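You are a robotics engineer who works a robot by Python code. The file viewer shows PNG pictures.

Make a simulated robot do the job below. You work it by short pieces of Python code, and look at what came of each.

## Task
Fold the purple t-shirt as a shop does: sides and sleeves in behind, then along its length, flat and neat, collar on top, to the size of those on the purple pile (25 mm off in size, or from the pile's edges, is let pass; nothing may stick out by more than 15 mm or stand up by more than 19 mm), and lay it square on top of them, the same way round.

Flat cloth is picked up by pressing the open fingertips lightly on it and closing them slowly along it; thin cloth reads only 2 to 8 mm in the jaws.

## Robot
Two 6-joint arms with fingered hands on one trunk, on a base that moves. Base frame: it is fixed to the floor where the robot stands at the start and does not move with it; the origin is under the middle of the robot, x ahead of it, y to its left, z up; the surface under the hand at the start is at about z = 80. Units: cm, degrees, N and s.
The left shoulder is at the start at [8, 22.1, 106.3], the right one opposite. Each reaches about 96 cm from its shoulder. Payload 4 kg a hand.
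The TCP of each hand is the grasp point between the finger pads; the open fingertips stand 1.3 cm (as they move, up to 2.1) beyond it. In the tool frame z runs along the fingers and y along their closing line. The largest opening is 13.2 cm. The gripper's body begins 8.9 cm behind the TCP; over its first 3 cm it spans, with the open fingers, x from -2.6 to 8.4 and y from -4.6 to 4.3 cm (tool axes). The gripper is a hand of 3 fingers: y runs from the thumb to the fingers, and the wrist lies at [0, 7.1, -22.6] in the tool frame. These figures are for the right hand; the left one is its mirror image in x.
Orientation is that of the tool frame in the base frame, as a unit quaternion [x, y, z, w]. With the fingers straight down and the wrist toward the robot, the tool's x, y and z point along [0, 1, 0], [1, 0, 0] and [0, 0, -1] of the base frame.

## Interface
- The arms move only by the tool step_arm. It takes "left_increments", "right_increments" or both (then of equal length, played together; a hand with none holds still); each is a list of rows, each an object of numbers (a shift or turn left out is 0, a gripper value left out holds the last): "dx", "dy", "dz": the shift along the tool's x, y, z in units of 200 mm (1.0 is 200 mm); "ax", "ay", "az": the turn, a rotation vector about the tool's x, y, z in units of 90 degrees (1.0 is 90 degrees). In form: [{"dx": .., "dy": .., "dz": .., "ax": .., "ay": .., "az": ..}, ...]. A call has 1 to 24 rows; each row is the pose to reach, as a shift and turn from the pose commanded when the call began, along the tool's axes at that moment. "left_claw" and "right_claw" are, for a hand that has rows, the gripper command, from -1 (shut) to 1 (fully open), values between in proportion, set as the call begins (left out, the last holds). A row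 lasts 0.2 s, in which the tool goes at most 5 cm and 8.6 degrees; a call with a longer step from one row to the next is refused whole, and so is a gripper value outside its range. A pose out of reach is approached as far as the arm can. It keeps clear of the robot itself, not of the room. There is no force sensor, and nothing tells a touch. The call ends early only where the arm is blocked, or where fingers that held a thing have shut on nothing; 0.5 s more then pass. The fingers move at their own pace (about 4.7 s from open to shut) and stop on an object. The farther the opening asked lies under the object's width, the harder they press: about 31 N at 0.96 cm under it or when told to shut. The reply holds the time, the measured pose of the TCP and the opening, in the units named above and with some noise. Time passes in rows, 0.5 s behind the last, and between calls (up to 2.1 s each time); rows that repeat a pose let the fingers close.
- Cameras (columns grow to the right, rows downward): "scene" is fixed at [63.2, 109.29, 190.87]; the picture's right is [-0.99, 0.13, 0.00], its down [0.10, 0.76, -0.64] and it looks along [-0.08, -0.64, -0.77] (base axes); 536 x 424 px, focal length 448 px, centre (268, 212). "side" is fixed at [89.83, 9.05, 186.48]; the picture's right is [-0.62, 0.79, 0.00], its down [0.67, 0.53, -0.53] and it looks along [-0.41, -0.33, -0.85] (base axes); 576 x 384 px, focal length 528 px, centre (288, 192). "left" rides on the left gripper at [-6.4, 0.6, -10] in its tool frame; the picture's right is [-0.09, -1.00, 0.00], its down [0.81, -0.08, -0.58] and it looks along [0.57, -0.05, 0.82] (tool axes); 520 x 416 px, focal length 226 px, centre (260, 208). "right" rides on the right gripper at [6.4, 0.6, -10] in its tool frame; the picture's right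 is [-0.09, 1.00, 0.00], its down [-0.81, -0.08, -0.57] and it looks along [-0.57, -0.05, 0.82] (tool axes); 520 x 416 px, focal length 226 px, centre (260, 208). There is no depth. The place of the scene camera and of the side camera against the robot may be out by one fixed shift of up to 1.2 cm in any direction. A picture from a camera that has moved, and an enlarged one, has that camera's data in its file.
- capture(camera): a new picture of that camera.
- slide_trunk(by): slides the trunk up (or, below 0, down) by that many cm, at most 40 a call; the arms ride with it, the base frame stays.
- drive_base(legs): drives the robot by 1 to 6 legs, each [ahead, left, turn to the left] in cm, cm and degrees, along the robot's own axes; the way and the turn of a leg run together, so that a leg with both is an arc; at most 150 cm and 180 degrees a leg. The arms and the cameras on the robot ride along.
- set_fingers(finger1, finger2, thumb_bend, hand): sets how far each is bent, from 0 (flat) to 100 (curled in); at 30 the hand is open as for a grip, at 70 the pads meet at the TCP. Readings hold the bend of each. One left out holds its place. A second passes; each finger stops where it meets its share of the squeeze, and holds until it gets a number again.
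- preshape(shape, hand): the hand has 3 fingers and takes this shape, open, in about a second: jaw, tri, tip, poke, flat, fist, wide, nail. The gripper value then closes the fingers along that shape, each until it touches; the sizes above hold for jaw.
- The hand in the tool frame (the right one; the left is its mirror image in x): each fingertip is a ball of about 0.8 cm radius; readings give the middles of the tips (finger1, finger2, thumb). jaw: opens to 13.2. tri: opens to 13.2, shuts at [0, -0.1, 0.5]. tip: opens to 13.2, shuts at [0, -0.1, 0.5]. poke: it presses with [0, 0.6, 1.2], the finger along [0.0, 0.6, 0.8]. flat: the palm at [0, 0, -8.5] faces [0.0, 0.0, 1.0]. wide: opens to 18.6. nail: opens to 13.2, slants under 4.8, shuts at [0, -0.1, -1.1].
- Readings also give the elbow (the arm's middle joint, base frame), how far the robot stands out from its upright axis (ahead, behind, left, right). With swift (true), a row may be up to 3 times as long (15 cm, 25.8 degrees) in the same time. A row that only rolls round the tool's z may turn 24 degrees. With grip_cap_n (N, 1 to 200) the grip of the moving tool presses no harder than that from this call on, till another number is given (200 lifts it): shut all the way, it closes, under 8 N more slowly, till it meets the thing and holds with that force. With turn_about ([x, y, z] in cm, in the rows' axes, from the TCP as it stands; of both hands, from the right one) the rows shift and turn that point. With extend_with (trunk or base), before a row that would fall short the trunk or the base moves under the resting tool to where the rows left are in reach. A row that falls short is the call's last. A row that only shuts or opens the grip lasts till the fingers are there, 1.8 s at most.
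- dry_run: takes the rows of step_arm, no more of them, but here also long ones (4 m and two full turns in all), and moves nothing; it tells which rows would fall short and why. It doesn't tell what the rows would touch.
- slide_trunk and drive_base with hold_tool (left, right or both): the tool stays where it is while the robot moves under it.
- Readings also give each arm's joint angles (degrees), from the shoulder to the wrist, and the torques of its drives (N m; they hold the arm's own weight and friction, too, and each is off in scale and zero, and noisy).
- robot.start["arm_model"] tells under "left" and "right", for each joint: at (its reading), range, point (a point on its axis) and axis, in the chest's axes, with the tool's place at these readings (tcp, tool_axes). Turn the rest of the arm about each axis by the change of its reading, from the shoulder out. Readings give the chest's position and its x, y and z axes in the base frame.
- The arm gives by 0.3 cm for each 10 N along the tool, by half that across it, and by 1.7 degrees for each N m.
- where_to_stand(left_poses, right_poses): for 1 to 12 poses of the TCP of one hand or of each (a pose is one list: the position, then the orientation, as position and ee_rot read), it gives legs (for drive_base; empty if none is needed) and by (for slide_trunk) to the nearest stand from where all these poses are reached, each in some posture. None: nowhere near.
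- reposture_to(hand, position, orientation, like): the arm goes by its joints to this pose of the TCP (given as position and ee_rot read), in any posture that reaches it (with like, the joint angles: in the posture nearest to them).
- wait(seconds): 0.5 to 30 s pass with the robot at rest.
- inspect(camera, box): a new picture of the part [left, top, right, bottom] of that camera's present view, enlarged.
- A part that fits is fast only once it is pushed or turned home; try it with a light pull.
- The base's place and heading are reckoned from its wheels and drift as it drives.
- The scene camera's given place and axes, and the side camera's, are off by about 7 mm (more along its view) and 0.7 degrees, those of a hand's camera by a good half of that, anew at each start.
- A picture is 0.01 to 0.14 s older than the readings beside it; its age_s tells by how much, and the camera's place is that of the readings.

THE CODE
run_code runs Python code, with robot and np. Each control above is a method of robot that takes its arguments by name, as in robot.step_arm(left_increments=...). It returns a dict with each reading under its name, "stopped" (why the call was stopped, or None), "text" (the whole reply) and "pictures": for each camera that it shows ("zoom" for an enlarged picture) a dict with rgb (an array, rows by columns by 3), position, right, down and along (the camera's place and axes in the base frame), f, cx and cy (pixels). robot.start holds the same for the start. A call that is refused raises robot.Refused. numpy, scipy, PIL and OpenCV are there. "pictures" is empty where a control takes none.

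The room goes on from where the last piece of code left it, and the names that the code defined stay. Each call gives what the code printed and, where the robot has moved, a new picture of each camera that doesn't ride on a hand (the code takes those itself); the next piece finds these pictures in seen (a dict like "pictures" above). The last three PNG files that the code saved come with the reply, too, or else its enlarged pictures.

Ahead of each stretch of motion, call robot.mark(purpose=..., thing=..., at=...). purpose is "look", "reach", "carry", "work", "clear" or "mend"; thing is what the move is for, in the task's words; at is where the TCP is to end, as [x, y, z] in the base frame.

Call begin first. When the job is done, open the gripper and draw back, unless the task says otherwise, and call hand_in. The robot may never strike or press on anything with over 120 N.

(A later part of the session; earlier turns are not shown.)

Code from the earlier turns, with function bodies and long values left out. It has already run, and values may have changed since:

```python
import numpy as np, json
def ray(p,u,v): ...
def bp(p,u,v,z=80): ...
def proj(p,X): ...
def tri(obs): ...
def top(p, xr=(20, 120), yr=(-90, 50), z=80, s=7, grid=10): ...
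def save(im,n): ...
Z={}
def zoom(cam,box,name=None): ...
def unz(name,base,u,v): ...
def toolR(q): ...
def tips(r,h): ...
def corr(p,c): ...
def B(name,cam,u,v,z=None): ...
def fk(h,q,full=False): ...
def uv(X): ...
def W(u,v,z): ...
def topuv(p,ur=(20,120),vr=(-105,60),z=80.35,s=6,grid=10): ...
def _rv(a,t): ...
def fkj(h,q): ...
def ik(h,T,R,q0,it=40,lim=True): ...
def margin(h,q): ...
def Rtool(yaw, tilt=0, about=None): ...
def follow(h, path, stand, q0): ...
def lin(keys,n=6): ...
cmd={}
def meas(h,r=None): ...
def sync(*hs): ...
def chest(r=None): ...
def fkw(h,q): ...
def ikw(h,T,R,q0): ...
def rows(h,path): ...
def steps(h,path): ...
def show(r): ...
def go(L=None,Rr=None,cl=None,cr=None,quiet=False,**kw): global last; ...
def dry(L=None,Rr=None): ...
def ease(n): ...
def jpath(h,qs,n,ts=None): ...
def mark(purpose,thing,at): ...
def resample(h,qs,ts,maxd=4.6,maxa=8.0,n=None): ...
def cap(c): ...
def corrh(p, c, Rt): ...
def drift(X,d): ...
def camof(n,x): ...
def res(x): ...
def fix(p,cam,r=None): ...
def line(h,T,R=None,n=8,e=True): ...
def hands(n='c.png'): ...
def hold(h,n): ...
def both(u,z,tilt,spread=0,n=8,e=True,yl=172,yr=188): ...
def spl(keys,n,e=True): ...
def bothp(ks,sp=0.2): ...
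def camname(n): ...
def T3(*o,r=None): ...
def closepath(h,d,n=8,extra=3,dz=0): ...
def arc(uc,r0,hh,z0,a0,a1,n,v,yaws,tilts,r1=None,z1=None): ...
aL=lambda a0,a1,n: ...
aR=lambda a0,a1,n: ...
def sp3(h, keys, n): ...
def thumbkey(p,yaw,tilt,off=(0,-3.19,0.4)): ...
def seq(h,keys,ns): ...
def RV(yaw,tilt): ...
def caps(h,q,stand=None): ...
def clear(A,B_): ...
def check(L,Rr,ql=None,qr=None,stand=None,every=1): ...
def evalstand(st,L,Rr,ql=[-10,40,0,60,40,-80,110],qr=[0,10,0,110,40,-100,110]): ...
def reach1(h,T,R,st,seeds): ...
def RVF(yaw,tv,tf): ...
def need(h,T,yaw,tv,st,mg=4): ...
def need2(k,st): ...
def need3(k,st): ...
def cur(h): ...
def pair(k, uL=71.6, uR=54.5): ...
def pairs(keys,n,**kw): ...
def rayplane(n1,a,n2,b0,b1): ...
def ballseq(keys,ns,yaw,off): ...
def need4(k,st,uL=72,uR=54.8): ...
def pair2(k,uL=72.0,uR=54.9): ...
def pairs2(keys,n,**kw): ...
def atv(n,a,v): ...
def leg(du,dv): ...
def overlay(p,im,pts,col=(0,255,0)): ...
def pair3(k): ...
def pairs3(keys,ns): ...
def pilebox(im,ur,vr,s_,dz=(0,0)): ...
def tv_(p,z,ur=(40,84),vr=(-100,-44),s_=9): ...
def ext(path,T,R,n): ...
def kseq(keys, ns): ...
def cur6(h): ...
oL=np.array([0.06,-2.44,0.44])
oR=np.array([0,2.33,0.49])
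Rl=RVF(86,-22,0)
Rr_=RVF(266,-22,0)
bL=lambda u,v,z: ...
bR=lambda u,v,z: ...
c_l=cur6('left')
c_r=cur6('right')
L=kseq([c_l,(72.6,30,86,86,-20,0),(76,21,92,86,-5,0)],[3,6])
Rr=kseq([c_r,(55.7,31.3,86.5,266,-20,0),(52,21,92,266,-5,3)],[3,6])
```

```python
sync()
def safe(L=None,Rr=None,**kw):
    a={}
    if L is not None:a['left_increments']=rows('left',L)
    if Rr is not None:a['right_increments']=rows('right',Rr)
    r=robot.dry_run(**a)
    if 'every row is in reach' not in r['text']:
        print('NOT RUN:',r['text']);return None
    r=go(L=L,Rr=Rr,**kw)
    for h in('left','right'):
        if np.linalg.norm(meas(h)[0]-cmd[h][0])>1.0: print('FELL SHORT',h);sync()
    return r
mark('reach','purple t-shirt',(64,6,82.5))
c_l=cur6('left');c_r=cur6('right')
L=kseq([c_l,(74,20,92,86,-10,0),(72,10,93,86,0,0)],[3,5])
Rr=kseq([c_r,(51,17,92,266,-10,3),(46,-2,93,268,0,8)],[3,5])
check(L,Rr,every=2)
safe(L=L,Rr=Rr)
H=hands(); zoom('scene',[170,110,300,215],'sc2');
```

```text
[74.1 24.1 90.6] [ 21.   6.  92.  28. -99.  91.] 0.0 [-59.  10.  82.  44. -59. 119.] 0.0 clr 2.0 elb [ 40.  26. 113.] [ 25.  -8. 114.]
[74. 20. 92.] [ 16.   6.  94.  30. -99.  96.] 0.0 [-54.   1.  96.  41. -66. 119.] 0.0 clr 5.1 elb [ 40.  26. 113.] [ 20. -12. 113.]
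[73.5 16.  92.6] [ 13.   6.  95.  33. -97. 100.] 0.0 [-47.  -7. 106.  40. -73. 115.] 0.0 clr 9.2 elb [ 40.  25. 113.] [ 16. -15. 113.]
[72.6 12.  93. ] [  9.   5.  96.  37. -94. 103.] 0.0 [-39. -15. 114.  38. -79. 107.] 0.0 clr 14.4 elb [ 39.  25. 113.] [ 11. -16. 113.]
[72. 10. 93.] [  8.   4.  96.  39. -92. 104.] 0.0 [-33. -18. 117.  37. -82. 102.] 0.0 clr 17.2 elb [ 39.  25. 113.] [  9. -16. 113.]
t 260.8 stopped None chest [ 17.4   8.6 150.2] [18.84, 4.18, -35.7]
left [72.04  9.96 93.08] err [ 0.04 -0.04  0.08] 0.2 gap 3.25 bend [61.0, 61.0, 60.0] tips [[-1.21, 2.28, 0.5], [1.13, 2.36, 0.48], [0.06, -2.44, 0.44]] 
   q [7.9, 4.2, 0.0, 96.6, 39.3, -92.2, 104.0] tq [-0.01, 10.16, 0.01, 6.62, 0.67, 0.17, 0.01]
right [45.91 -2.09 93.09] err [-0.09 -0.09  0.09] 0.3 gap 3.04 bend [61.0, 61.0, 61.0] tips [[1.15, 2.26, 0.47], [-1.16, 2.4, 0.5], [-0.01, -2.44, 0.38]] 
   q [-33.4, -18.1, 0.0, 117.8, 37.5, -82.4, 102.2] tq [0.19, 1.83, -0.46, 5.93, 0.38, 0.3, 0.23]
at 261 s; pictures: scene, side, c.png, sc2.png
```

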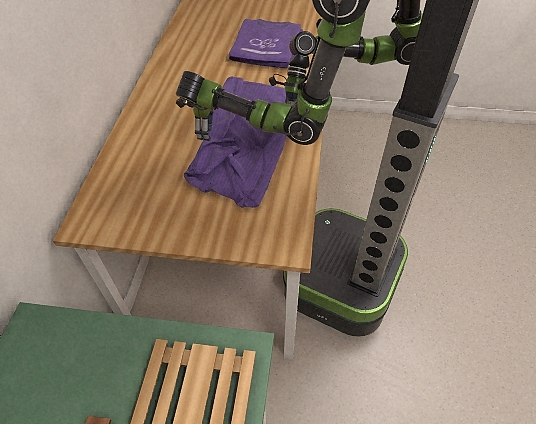

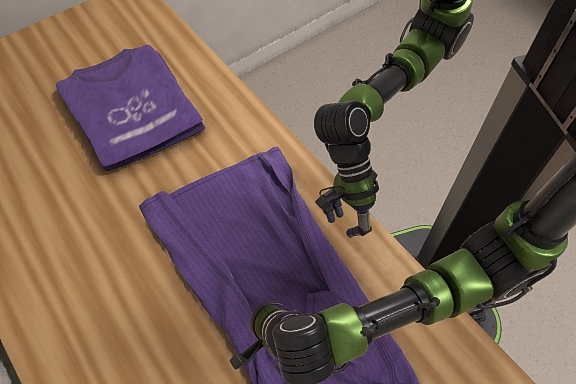

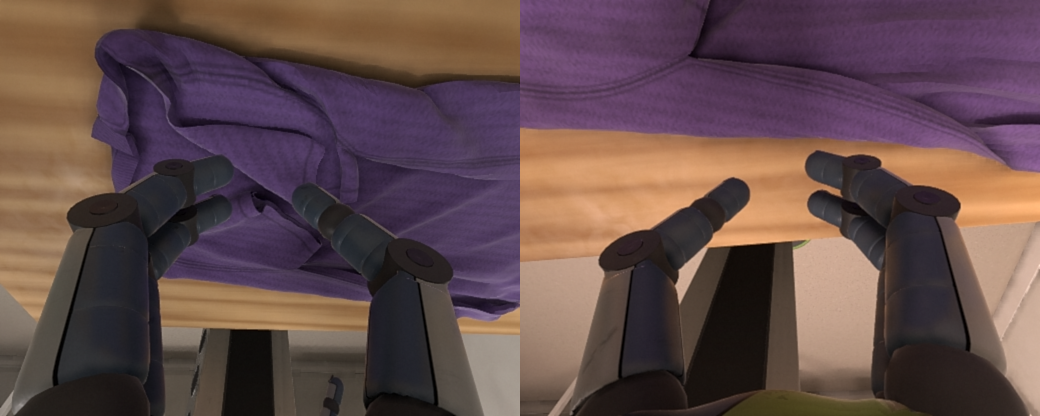

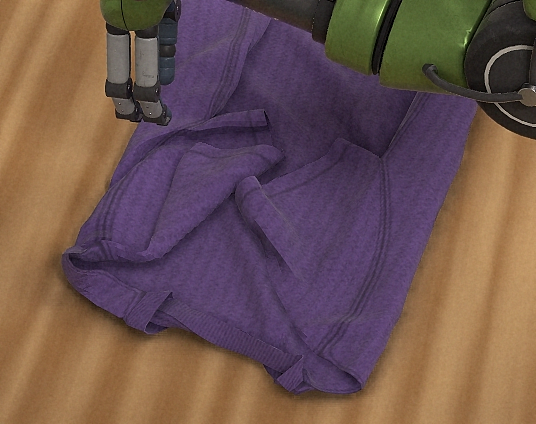

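```python
a=topuv(fix(Z['sc2'],'scene'),ur=(40,90),vr=(-15,38),z=81,s=14,grid=5);save(a,'t.png')
zoom('scene',[200,130,260,175],'sc3');zoom('left',[150,90,380,290],'l1');
```

```text
at 261 s; pictures: t.png, sc3.png, l1.png
```

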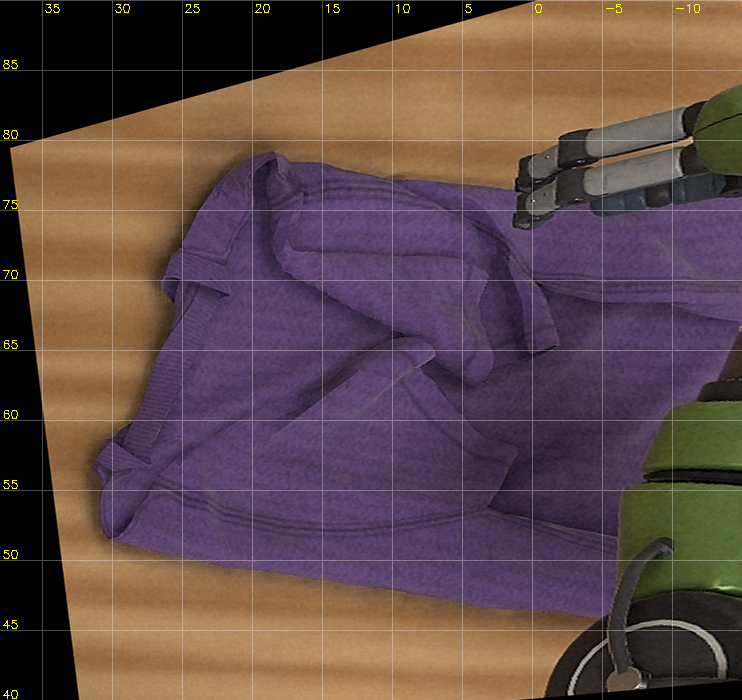

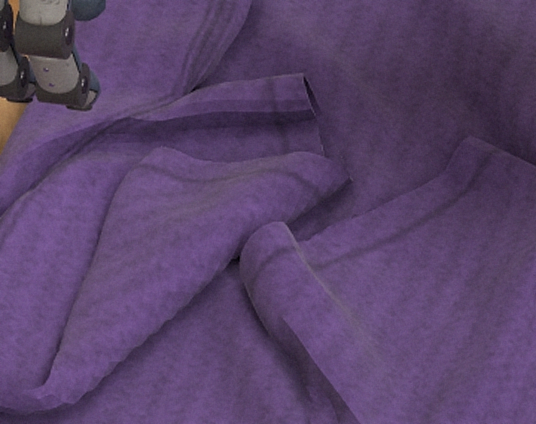

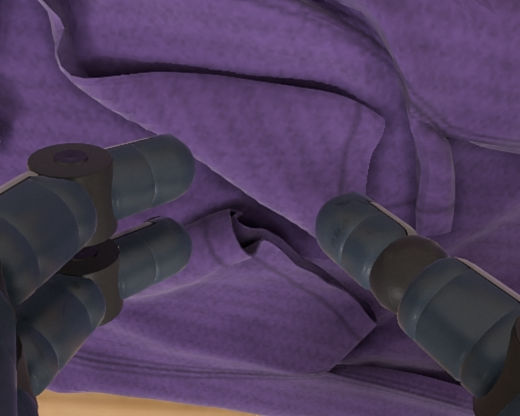

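```python
print('T far',T3(('l1',384,120),('sc3',153,148)))
print('edge far 2',rayplane('l1',(330,92),'sc3',(128,175),(95,240)))
print('edge far 3',rayplane('l1',(250,76),'sc3',(105,215),(75,290)))
print('S far',T3(('l1',70,75),('sc3',50,385)))
print('T near',T3(('l1',249,259),('sc3',298,243)))
print('near top fold',T3(('l1',231,210),('sc3',280,222)))
print('B near',T3(('l1',377,323),('sc3',469,136)))
print('A far',T3(('l1',413,108),('sc3',190,90)))
print('B far',T3(('l1',454,232),('sc3',303,73)))
```

```text
T far (array([70.71,  3.49, 81.11]), array([0.08, 0.08]))
edge far 2 [71.8  6.2 80.4]
edge far 3 [72.4 10.  80.1]
S far (array([72.13, 17.85, 81.6 ]), array([0.47, 0.47]))
T near (array([63.38,  9.78, 82.62]), array([0.04, 0.04]))
near top fold (array([65.13, 10.02, 82.62]), array([1.39, 1.39]))
B near (array([57.85,  1.58, 81.52]), array([0., 0.]))
A far (array([70.46,  1.46, 81.42]), array([1.27, 1.27]))
B far (array([65.14, -1.03, 81.96]), array([0.1, 0.1]))
at 261 s; pictures: none, as the robot has not moved
```

```python
mark('reach','purple t-shirt',(68.7,5.7,82.3))
L=kseq([cur6('left'),(69.3,6.3,87,135,0,0),(68.7,5.7,84.2,143,0,0),(68.7,5.7,82.5,143,0,0)],[8,3,2])
check(L,hold('right',len(L)),every=4)
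safe(L=L,cl=-0.64)
H=hands(); zoom('scene',[195,125,265,180],'sc2');
```

```text
[71.6  9.4 92.4] [  7.   2.  97.  38. -86. 111.] 0.0 [-34. -18. 117.  37. -82. 102.] 0.0 clr 16.6 elb [ 38.  25. 113.] [  9. -17. 113.]
[70.1  7.3 89.5] [  0.  -3.  98.  26. -64. 138.] 0.0 [-34. -18. 117.  37. -82. 102.] 0.0 clr 14.0 elb [ 34.  26. 113.] [  9. -17. 113.]
[69.   6.  86.1] [ -6.  -5.  94.  12. -51. 161.] 0.0 [-34. -18. 117.  37. -82. 102.] 0.0 clr 10.5 elb [ 33.  26. 113.] [  9. -17. 113.]
[68.7  5.7 82.5] [ -7.  -4.  88.   8. -44. 168.] 0.0 [-34. -18. 117.  37. -82. 102.] 0.0 clr 9.0 elb [ 33.  26. 113.] [  9. -17. 113.]
t 264.0 stopped None chest [ 17.3   8.6 150.2] [18.85, 4.18, -35.7]
left [68.79  5.63 82.63] err [ 0.09 -0.07  0.13] 0.4 gap 2.31 bend [63.0, 63.0, 63.0] tips [[-1.22, 1.98, 0.44], [1.12, 1.98, 0.55], [-0.02, -2.12, 0.42]] 
   q [-7.3, -4.5, 0.0, 88.6, 8.0, -44.3, 167.8] tq [-0.63, 8.22, 0.07, 6.3, 0.0, 0.62, 0.03]
right [45.89 -2.04 93.03] err [-0.11 -0.04  0.03] 0.1 gap 3.04 bend [61.0, 61.0, 61.0] tips [[1.15, 2.26, 0.47], [-1.16, 2.4, 0.5], [-0.01, -2.44, 0.38]] 
   q [-33.7, -18.1, 0.0, 117.8, 37.3, -82.2, 102.3] tq [0.17, 2.45, 0.49, 5.64, 0.28, 0.14, 0.13]
at 264 s; pictures: scene, side, c.png, sc2.png
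```

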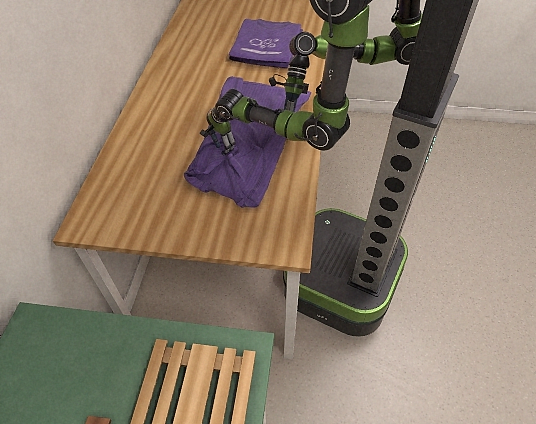

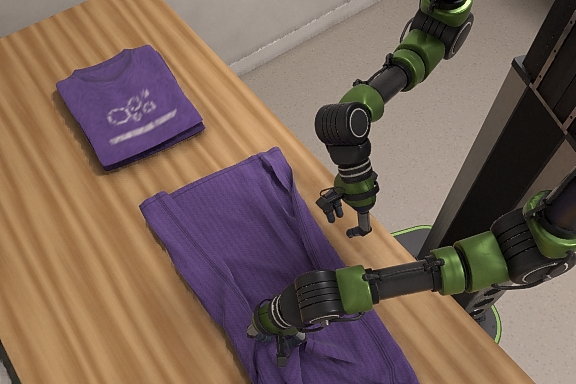

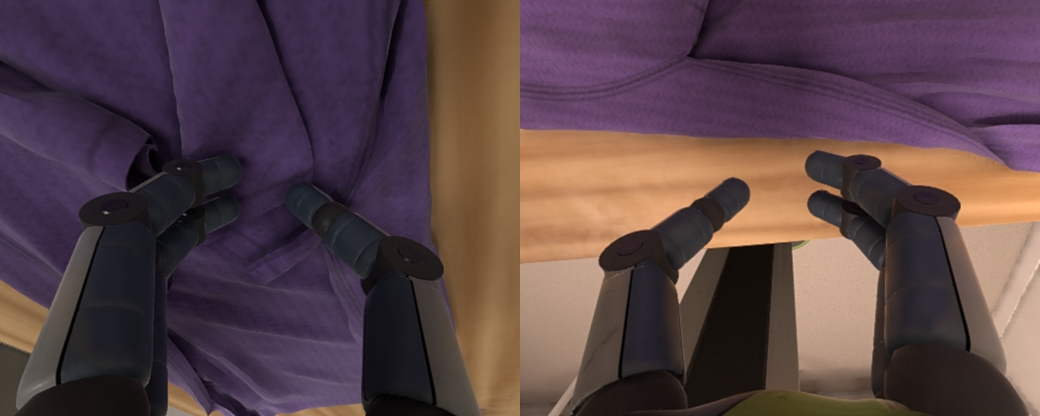

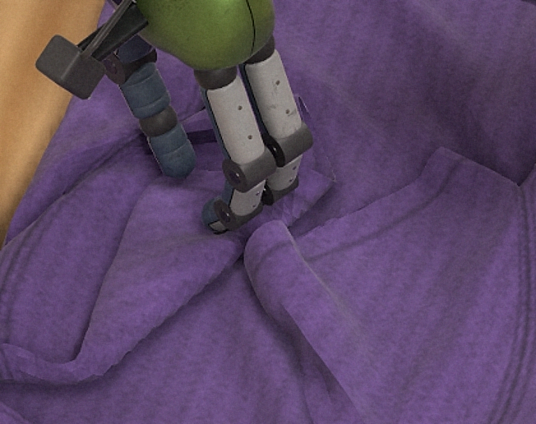

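```python
go(L=line('left',(68.55,5.85,82.15),n=2))
zoom('left',[160,110,360,280],'l1');
```

```text
t 265.1 stopped None chest [ 17.3   8.6 150.2] [18.85, 4.18, -35.7]
left [68.65  5.74 82.3 ] err [ 0.1  -0.11  0.15] 0.4 gap 2.34 bend [63.0, 63.0, 63.0] tips [[-1.22, 1.98, 0.44], [1.18, 1.92, 0.52], [-0.02, -2.12, 0.42]] 
   q [-7.2, -4.7, 0.0, 88.3, 8.1, -43.7, 167.5] tq [0.43, 7.27, 0.64, 6.02, 0.09, 0.5, 0.04]
right [45.9  -2.06 93.02] err [-0.1  -0.06  0.02] 0.1 gap 3.04 bend [61.0, 61.0, 61.0] tips [[1.15, 2.26, 0.47], [-1.16, 2.4, 0.5], [-0.01, -2.44, 0.38]] 
   q [-33.6, -18.1, 0.0, 117.8, 37.3, -82.2, 102.3] tq [0.29, 2.73, 0.01, 5.58, 0.29, 0.15, 0.07]
at 265 s; pictures: scene, side, l1.png
```

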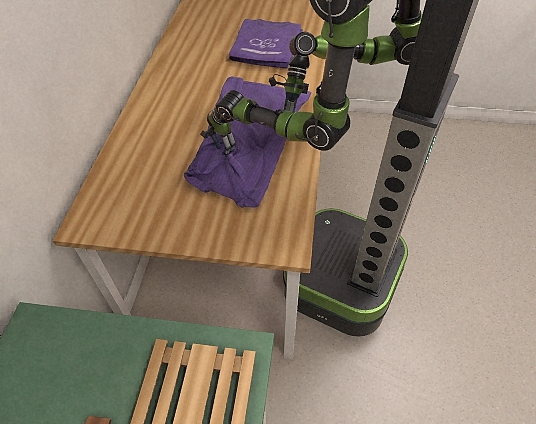

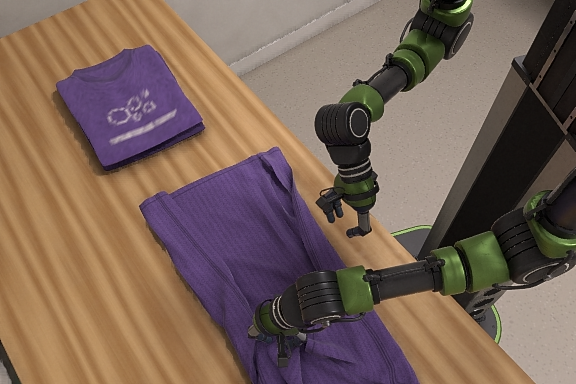

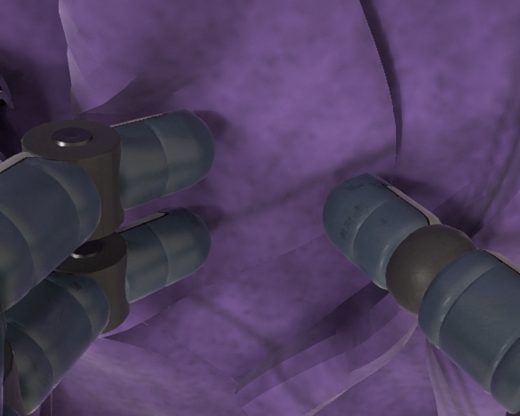

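```python
go(L=closepath('left',0.9,5,3,dz=-0.1),cl=-1)
mark('mend','purple t-shirt',(88,20,100))
c=cur6('left')
safe(L=kseq([c,(c[0],c[1]+0.5,c[2]+5,140,0,0)],[3]))
H=hands(); zoom('scene',[195,125,265,180],'sc2');
```

```text
t 266.8 stopped None chest [ 17.3   8.6 150.2] [18.85, 4.18, -35.7]
left [67.91  6.34 82.18] err [ 0.08 -0.05  0.13] 0.4 gap 0.0 bend [71.0, 71.0, 70.0] tips [[-1.2, 0.68, 0.67], [1.13, 0.37, 0.49], [0.02, -0.69, 0.51]] 
   q [-6.9, -6.0, 0.0, 89.4, 8.4, -43.6, 167.1] tq [-0.53, 6.81, 0.06, 6.04, 0.05, 0.52, 0.1]
right [45.89 -2.04 93.03] err [-0.11 -0.04  0.03] 0.1 gap 3.04 bend [61.0, 61.0, 61.0] tips [[1.15, 2.26, 0.47], [-1.16, 2.4, 0.5], [-0.01, -2.44, 0.38]] 
   q [-33.6, -18.1, 0.0, 117.8, 37.3, -82.2, 102.3] tq [0.15, 1.8, 0.3, 5.9, 0.32, 0.18, 0.11]
t 268.2 stopped None chest [ 17.3   8.6 150.2] [18.84, 4.18, -35.7]
left [67.88  6.86 87.08] err [ 0.05 -0.03  0.03] 0.4 gap 0.0 bend [71.0, 72.0, 70.0] tips [[-1.2, 0.68, 0.67], [1.18, 0.32, 0.49], [0.02, -0.57, 0.47]] 
   q [-5.5, -7.5, 0.0, 99.1, 10.8, -52.5, 163.1] tq [0.66, 7.08, 0.24, 7.33, 0.19, 0.5, 0.03]
right [45.91 -2.05 93.03] err [-0.09 -0.05  0.03] 0.1 gap 3.04 bend [61.0, 61.0, 61.0] tips [[1.15, 2.26, 0.47], [-1.16, 2.4, 0.5], [-0.01, -2.44, 0.38]] 
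   q [-33.6, -18.1, 0.0, 117.8, 37.3, -82.2, 102.3] tq [0.28, 2.39, 0.43, 5.83, 0.3, 0.25, 0.08]
at 268 s; pictures: scene, side, c.png, sc2.png
```

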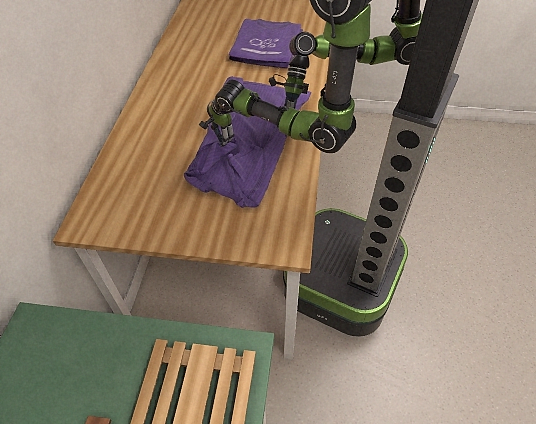

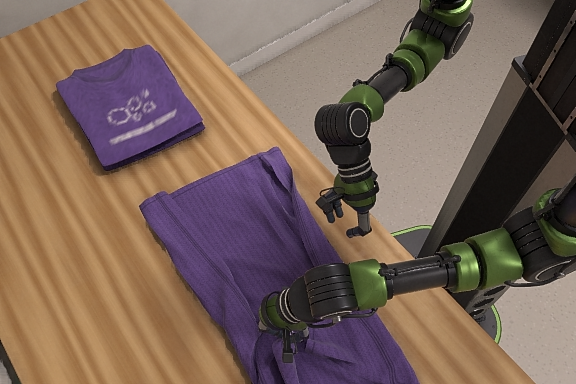

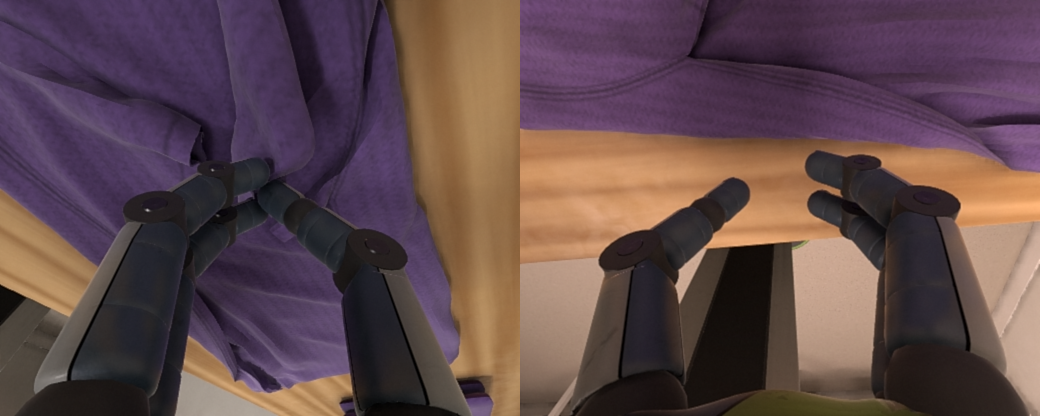

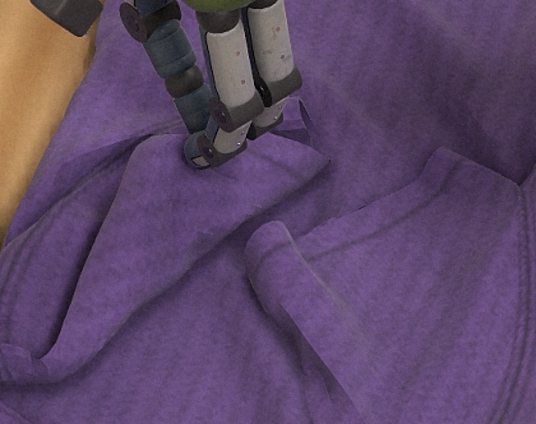

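```python
c=cur6('left')
L=kseq([c,(72,11,95,135,0,3),(82,17,101,135,0,12),(89,20,101,135,0,20)],[4,4,4])
check(L,hold('right',len(L)),every=4)
safe(L=L)
H=hands(); zoom('scene',[150,100,300,220],'sc2');
```

```text
[68.4  7.7 89.2] [ -3.  -7. 102.  13. -57. 159.] 0.0 [-34. -18. 117.  37. -82. 102.] 0.0 clr 12.3 elb [ 32.  27. 113.] [  9. -17. 113.]
[74.  12.4 96.9] [  7.  -3. 110.  20. -68. 147.] 0.0 [-34. -18. 117.  37. -82. 102.] 0.0 clr 17.4 elb [ 34.  26. 113.] [  9. -17. 113.]
[ 84.  18. 101.] [ 16.   6. 104.  26. -66. 135.] 0.0 [-34. -18. 117.  37. -82. 102.] 0.0 clr 19.3 elb [ 40.  26. 113.] [  9. -17. 113.]
[ 89.  20. 101.] [ 19.  10.  97.  30. -60. 127.] 0.0 [-34. -18. 117.  37. -82. 102.] 0.0 clr 19.6 elb [ 43.  26. 114.] [  9. -17. 113.]
t 271.6 stopped None chest [ 17.4   8.6 150.2] [18.84, 4.18, -35.7]
left [ 88.99  20.09 101.04] err [-0.01  0.09  0.04] 0.3 gap 0.0 bend [71.0, 72.0, 70.0] tips [[-1.2, 0.68, 0.67], [1.18, 0.32, 0.49], [0.02, -0.57, 0.47]] 
   q [19.5, 9.6, 0.0, 98.0, 30.3, -59.9, 127.6] tq [-0.16, 13.77, -0.43, 7.62, 0.19, 0.77, 0.0]
right [45.9  -2.02 93.03] err [-0.1  -0.02  0.03] 0.1 gap 3.04 bend [61.0, 61.0, 61.0] tips [[1.15, 2.26, 0.47], [-1.16, 2.4, 0.5], [-0.01, -2.44, 0.38]] 
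   q [-33.7, -18.1, 0.0, 117.9, 37.3, -82.2, 102.3] tq [0.23, 2.7, 0.68, 6.15, 0.33, 0.18, 0.06]
at 272 s; pictures: scene, side, c.png, sc2.png
```

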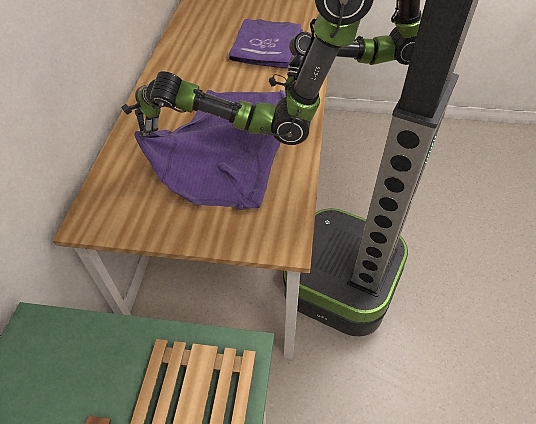

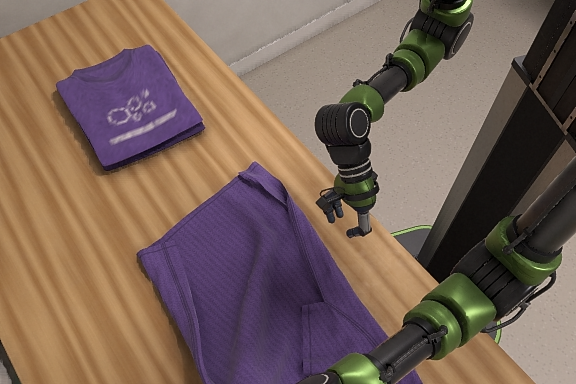

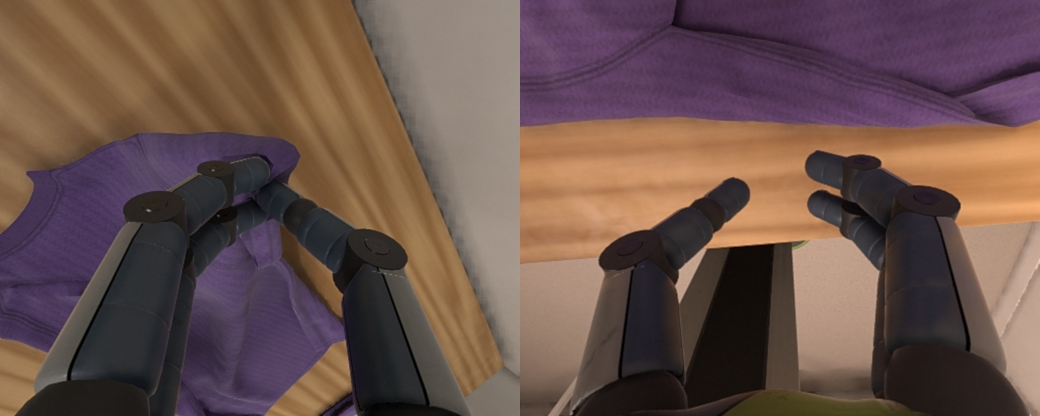

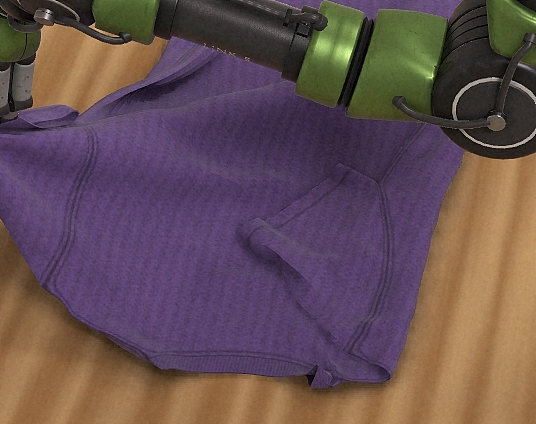

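```python
zoom('side',[120,130,420,384],'sd1')
a=topuv(fix(Z['sc2'],'scene'),ur=(38,95),vr=(-42,38),z=80.8,s=9,grid=5);b=topuv(fix(Z['sd1'],'side'),ur=(38,95),vr=(-42,38),z=80.8,s=9,grid=5)
zoom('scene',[205,145,270,200],'sc3');zoom('side',[280,280,400,384],'sd3')
save(np.vstack([a,b]),'t.png')
```

```text
at 272 s; pictures: sc3.png, sd3.png, t.png
```

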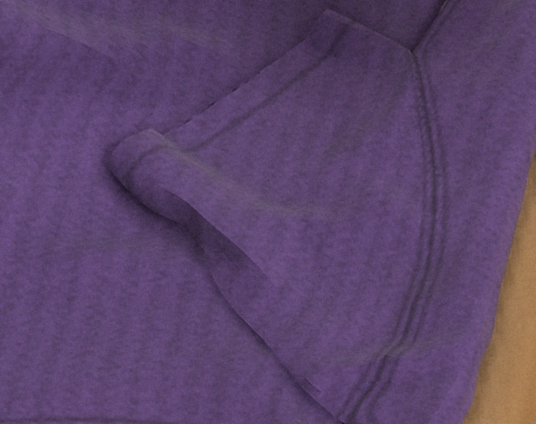

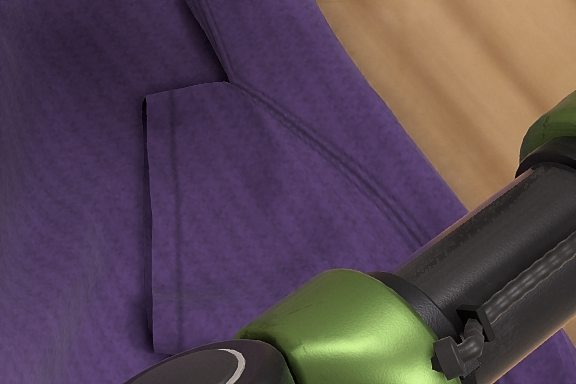

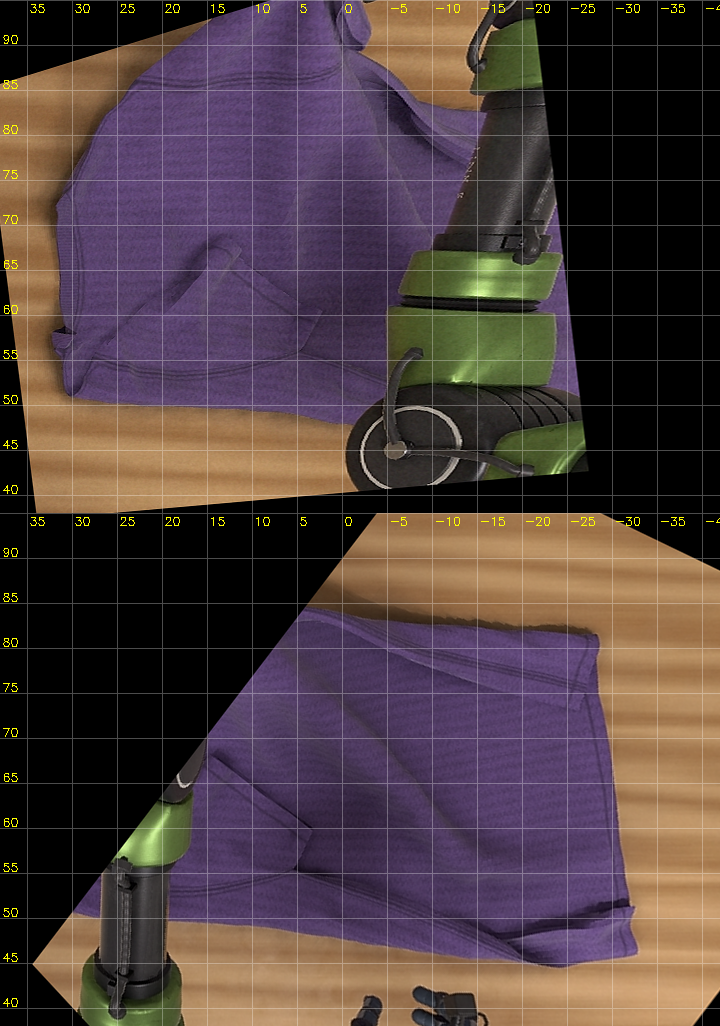

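```python
print('B near',T3(('sc3',328,10),('sd3',146,96)))
print('A near',T3(('sc3',412,51),('sd3',229,81)))
print('roll',T3(('sc3',152,129),('sd3',154,351)))
print(uv(bp(fix(Z['sc3'],'scene'),135,165,82.2)),uv(bp(fix(Z['sc3'],'scene'),185,195,82.0)))
L=kseq([cur6('left'),(95,18,95,138,0,25),(99,15.5,87,140,0,30)],[5,5])
Rr=kseq([cur6('right'),(57,7,92,252,-5,5),(64.5,14,87,240,-8,0)],[5,5])
check(L,Rr,every=2);dry(L=L,Rr=Rr);
```

```text
B near (array([60.12,  3.65, 82.05]), array([0.03, 0.03]))
A near (array([55.81,  5.78, 81.92]), array([0.04, 0.04]))
roll (array([67.43, 14.37, 83.15]), array([1.21, 1.21]))
[67.04426816 14.96911173] [64.50296366 16.35486463]
[ 90.4  19.6 100. ] [ 19.  11.  93.  30. -56. 127.] 0.0 [-36. -14. 114.  37. -79. 107.] 0.0 clr 18.1 elb [ 44.  26. 114.] [ 12. -16. 113.]
[92.9 18.9 97.6] [ 18.  14.  86.  32. -49. 124.] 0.0 [-39.  -6. 106.  37. -73. 115.] 0.0 clr 15.3 elb [ 45.  26. 115.] [ 16. -15. 112.]
[95. 18. 95.] [ 17.  16.  77.  35. -41. 120.] 0.0 [-41.   1.  97.  36. -68. 122.] 0.0 clr 12.2 elb [ 46.  25. 115.] [ 21. -13. 113.]
[96.8 17.1 92.1] [ 16.  19.  67.  41. -32. 113.] 0.0 [-43.   7.  87.  36. -62. 127.] 0.0 clr 9.3 elb [ 48.  25. 116.] [ 24. -12. 113.]
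[98.4 16.  88.8] [ 15.  23.  55.  54. -24.  99.] 0.0 [-44.  14.  75.  36. -55. 130.] 0.0 clr 7.0 elb [ 50.  24. 117.] [ 28. -10. 115.]
[99.  15.5 87. ] [ 14.  25.  47.  67. -20.  85.] 0.0 [-45.  17.  67.  37. -51. 131.] 0.0 clr 6.1 elb [ 52.  24. 118.] [ 30.  -9. 115.]
every row is in reach
left fingertips at the last pose, as now bent (base frame): [[100.7, -8.9, 86.8], [99.0, -10.6, 86.2], [100.3, -10.6, 87.1]]
right fingertips at the last pose, as now bent (base frame): [[65.2, -5.3, 86.2], [63.4, -3.6, 86.3], [67.6, -1.1, 86.9]]
at 272 s; pictures: scene, side
```

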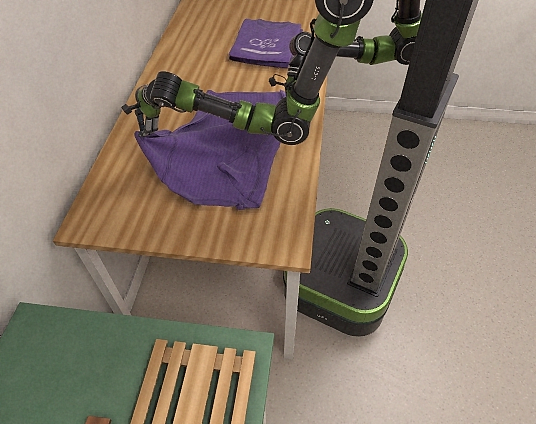

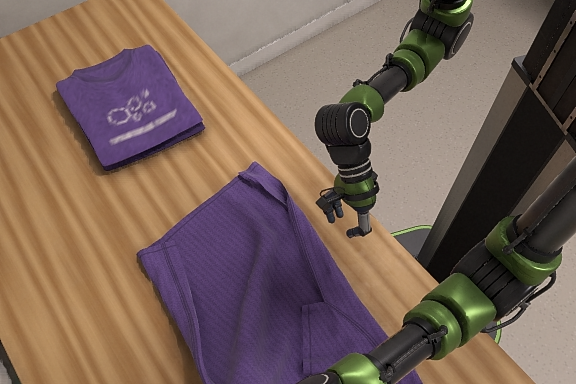

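```python
mark('reach','purple t-shirt',(66,15,82.3))
safe(L=L,Rr=Rr,cr=-0.45)
H=hands(); zoom('scene',[130,100,300,225],'sc2');
```

```text
t 275.2 stopped None chest [ 17.6   8.7 150.2] [18.85, 4.18, -35.7]
left [99.08 15.63 87.12] err [0.08 0.13 0.12] 0.4 gap 0.0 bend [71.0, 72.0, 70.0] tips [[-1.2, 0.68, 0.67], [1.18, 0.32, 0.49], [0.02, -0.57, 0.47]] 
   q [14.1, 24.3, 0.0, 49.0, 64.5, -20.2, 87.9] tq [-0.01, 17.5, 0.03, 6.93, 0.14, 0.45, -0.1]
right [64.53 13.89 86.96] err [ 0.03 -0.11 -0.04] 0.3 gap 3.64 bend [59.0, 59.0, 59.0] tips [[1.2, 2.65, 0.65], [-1.17, 2.6, 0.47], [0.01, -2.74, 0.39]] 
   q [-45.1, 16.7, 0.0, 68.4, 36.4, -51.7, 131.4] tq [0.92, 12.83, 0.02, 5.83, 0.41, 0.38, 0.02]
at 275 s; pictures: scene, side, c.png, sc2.png
```

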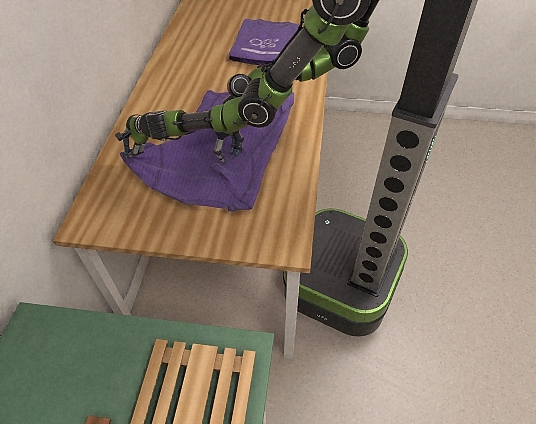

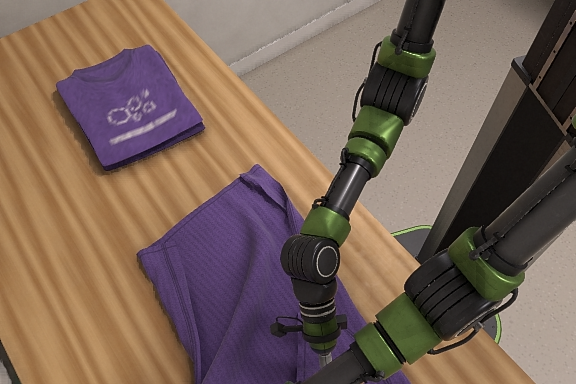

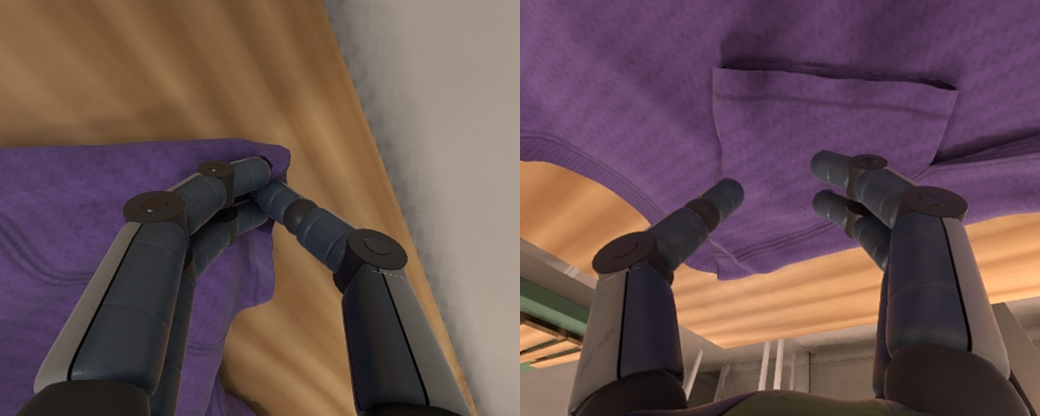

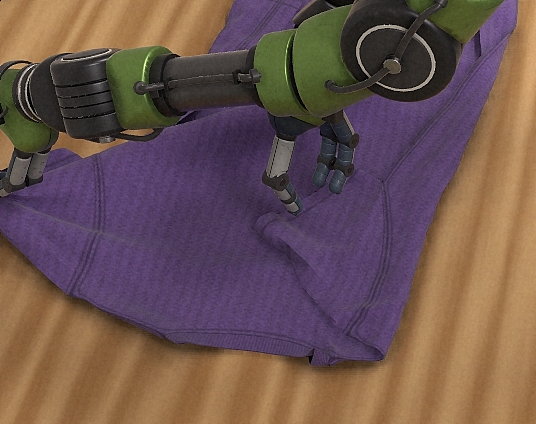

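```python
zoom('right',[0,20,330,290],'r1');zoom('scene',[195,150,270,215],'sc3');
a=topuv(fix(Z['sc2'],'scene'),ur=(40,105),vr=(-20,40),z=80.8,s=11,grid=5);save(a,'t.png')
```

```text
at 275 s; pictures: r1.png, sc3.png, t.png
```

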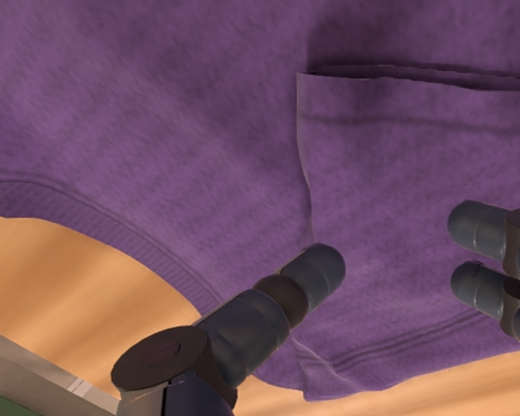

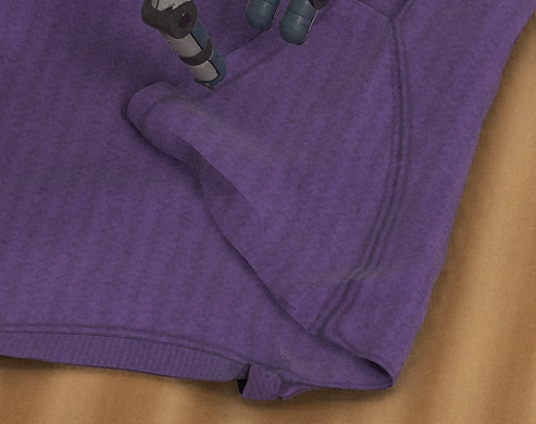

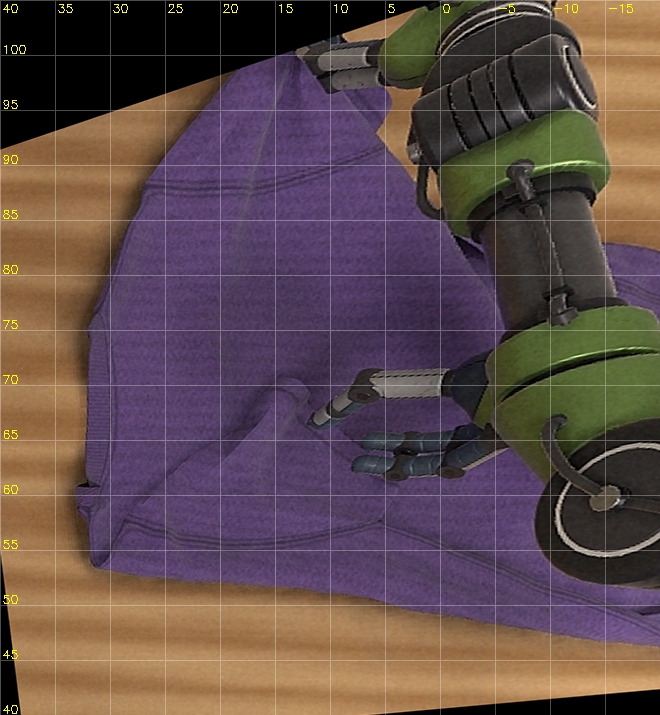

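```python
for p_ in((163,83),(150,88),(130,110),(185,95)):print(p_,T3(('r1',298,72),('sc3',)+p_))
print('lower layer',rayplane('r1',(315,68),'sc3',(128,110),(165,83)))
print('edge',rayplane('r1',(298,130),'sc3',(165,125),(230,185)))
print('corner',T3(('r1',305,400),('sc3',393,380)))
print('S',T3(('r1',332,368),('sc3',318,330)))
zoom('scene',[208,155,232,178],'sc4');
```

```text
(163, 83) (array([69.83, 13.84, 82.7 ]), array([1.21, 1.21]))
(150, 88) (array([70.19, 14.02, 82.41]), array([0.88, 0.88]))
(130, 110) (array([70.8 , 14.6 , 81.19]), array([0.39, 0.39]))
(185, 95) (array([69.29, 13.97, 82.09]), array([1.82, 1.82]))
lower layer [71.  14.3 80.5]
edge [69.7 15.4 82.9]
corner (array([53.9 , 31.63, 81.08]), array([0.5, 0.5]))
S (array([57.06, 27.47, 80.48]), array([0.96, 0.96]))
at 275 s; pictures: sc4.png
```

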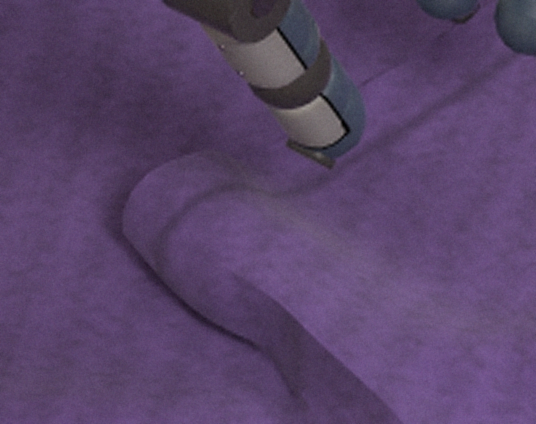

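```python
Rr=kseq([cur6('right'),(68.5,15.7,84.8,232,0,2),(68.5,15.7,82.2,232,0,2)],[4,3])
check(hold('left',len(Rr)),Rr,every=2)
safe(Rr=Rr)
zoom('right',[130,90,390,300],'r1');zoom('scene',[195,140,270,200],'sc3');
```

```text
[99.  15.5 87. ] [ 14.  25.  47.  66. -20.  86.] 0.0 [-47.  20.  63.  31. -48. 136.] 0.0 clr 4.7 elb [ 52.  24. 118.] [ 32.  -8. 116.]
[99.  15.5 87. ] [ 14.  25.  47.  66. -20.  86.] 0.0 [-49.  25.  54.  23. -42. 143.] 0.0 clr 1.8 elb [ 52.  24. 118.] [ 34.  -6. 118.]
[99.  15.5 87. ] [ 14.  25.  47.  66. -20.  86.] 0.0 [-49.  27.  48.  23. -39. 142.] 0.0 clr 1.8 elb [ 52.  24. 118.] [ 35.  -5. 119.]
[99.  15.5 87. ] [ 14.  25.  47.  66. -20.  86.] 0.0 [-49.  29.  41.  26. -35. 139.] 0.0 clr 2.6 elb [ 52.  24. 118.] [ 36.  -5. 119.]
t 277.9 stopped None chest [ 17.6   8.7 150.2] [18.85, 4.18, -35.7]
left [99.08 15.62 87.11] err [0.08 0.12 0.11] 0.4 gap 0.0 bend [71.0, 72.0, 70.0] tips [[-1.2, 0.68, 0.67], [1.18, 0.32, 0.49], [0.02, -0.57, 0.47]] 
   q [14.1, 24.3, 0.0, 49.1, 64.4, -20.2, 88.0] tq [0.29, 18.19, 0.39, 6.73, 0.17, 0.42, -0.06]
right [68.46 15.68 82.23] err [-0.04 -0.02  0.03] 0.1 gap 3.64 bend [59.0, 59.0, 59.0] tips [[1.2, 2.65, 0.65], [-1.17, 2.6, 0.47], [0.01, -2.74, 0.39]] 
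   q [-49.4, 28.6, 0.0, 43.3, 25.2, -35.1, 139.7] tq [0.09, 15.02, -0.26, 4.79, 0.02, 0.53, 0.17]
at 278 s; pictures: scene, side, r1.png, sc3.png
```

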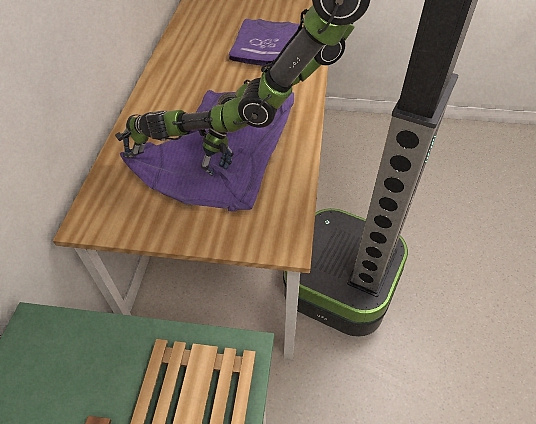

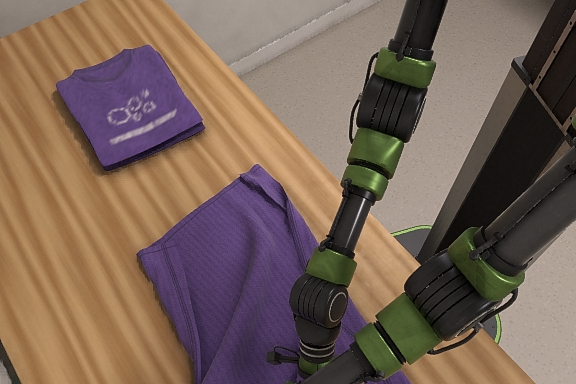

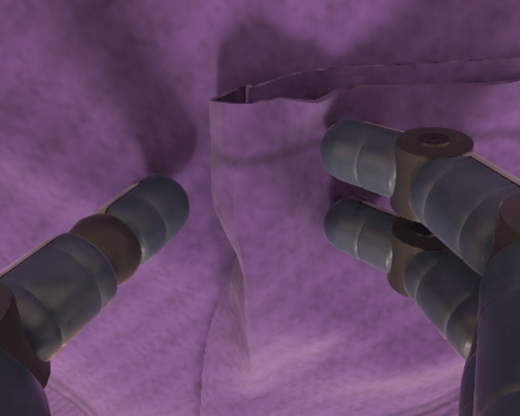

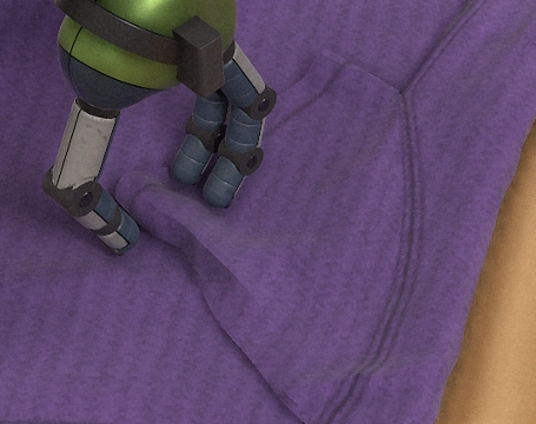

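```python
go(Rr=closepath('right',1.2,7,3),cr=-1)
mark('work','purple t-shirt',(78,16,82.5))
c=cur6('right')
Rr=kseq([c,(c[0]+0.5,c[1]-0.5,c[2]+4.5,235,-6,8)],[3])
check(hold('left',len(Rr)),Rr,every=2)
safe(Rr=Rr)
zoom('right',[60,20,460,340],'r1');zoom('scene',[195,135,275,215],'sc3');
```

```text
t 280.4 stopped None chest [ 17.6   8.7 150.2] [18.84, 4.18, -35.7]
left [99.08 15.62 87.12] err [0.08 0.12 0.12] 0.4 gap 0.0 bend [71.0, 72.0, 70.0] tips [[-1.2, 0.68, 0.67], [1.18, 0.32, 0.49], [0.02, -0.57, 0.47]] 
   q [14.1, 24.3, 0.0, 49.0, 64.4, -20.2, 88.0] tq [0.51, 17.61, 0.04, 7.24, 0.15, 0.46, -0.04]
right [67.74 14.73 82.22] err [-0.02 -0.02  0.02] 0.1 gap 0.0 bend [71.0, 71.0, 70.0] tips [[1.25, 0.38, 0.61], [-1.14, 0.41, 0.47], [0.07, -0.63, 0.46]] 
   q [-48.8, 25.9, 0.0, 47.7, 24.7, -36.9, 140.1] tq [0.26, 14.69, 0.0, 5.36, 0.12, 0.3, 0.07]
[99.  15.5 87. ] [ 14.  25.  47.  66. -20.  86.] 0.0 [-48.  23.  53.  27. -38. 137.] 0.0 clr 4.2 elb [ 52.  24. 118.] [ 33.  -6. 117.]
[99.  15.5 87. ] [ 14.  25.  47.  66. -20.  86.] 0.0 [-46.  19.  64.  32. -41. 132.] 0.0 clr 5.1 elb [ 52.  24. 118.] [ 31.  -8. 116.]
t 281.7 stopped None chest [ 17.6   8.7 150.2] [18.84, 4.18, -35.7]
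left [99.08 15.63 87.12] err [0.08 0.13 0.12] 0.4 gap 0.0 bend [71.0, 72.0, 70.0] tips [[-1.2, 0.68, 0.67], [1.18, 0.32, 0.49], [0.02, -0.57, 0.47]] 
   q [14.1, 24.3, 0.0, 49.0, 64.5, -20.2, 87.9] tq [0.24, 17.89, -0.09, 6.61, 0.19, 0.45, -0.05]
right [68.23 14.22 86.75] err [-0.04 -0.04  0.05] 0.4 gap 0.0 bend [71.0, 71.0, 70.0] tips [[1.14, 0.28, 0.56], [-1.2, 0.34, 0.47], [0.07, -0.63, 0.46]] 
   q [-46.6, 18.3, 0.0, 65.0, 31.0, -41.2, 133.3] tq [-0.07, 13.64, 0.6, 5.66, 0.34, 0.31, 0.19]
at 282 s; pictures: scene, side, r1.png, sc3.png
```

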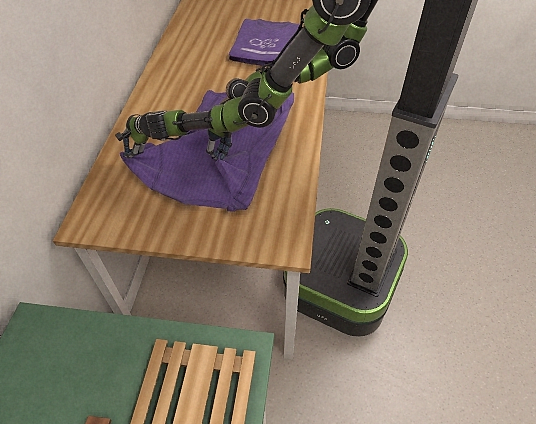

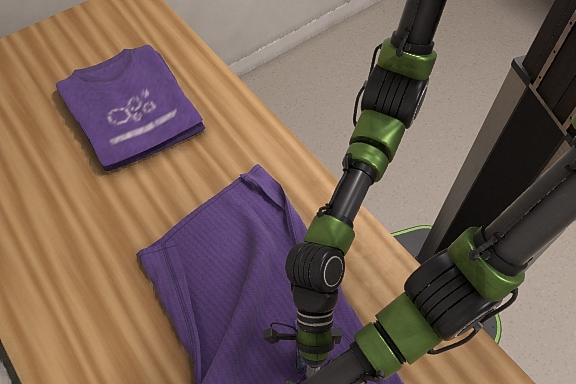

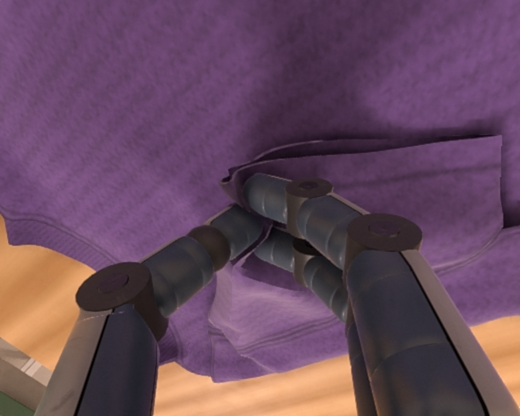

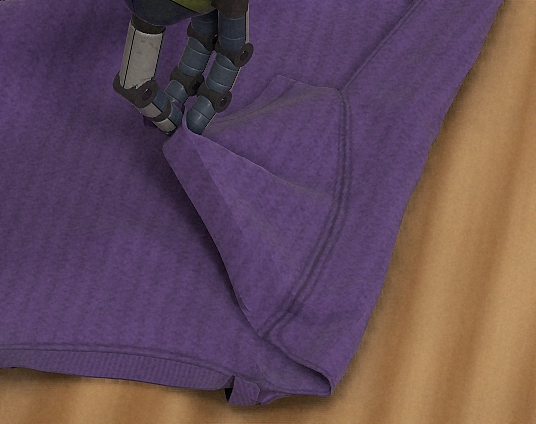

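```python
zoom('scene',[150,175,260,220],'sc4');zoom('right',[0,170,260,330],'r2');
```

```text
at 282 s; pictures: sc4.png, r2.png
```

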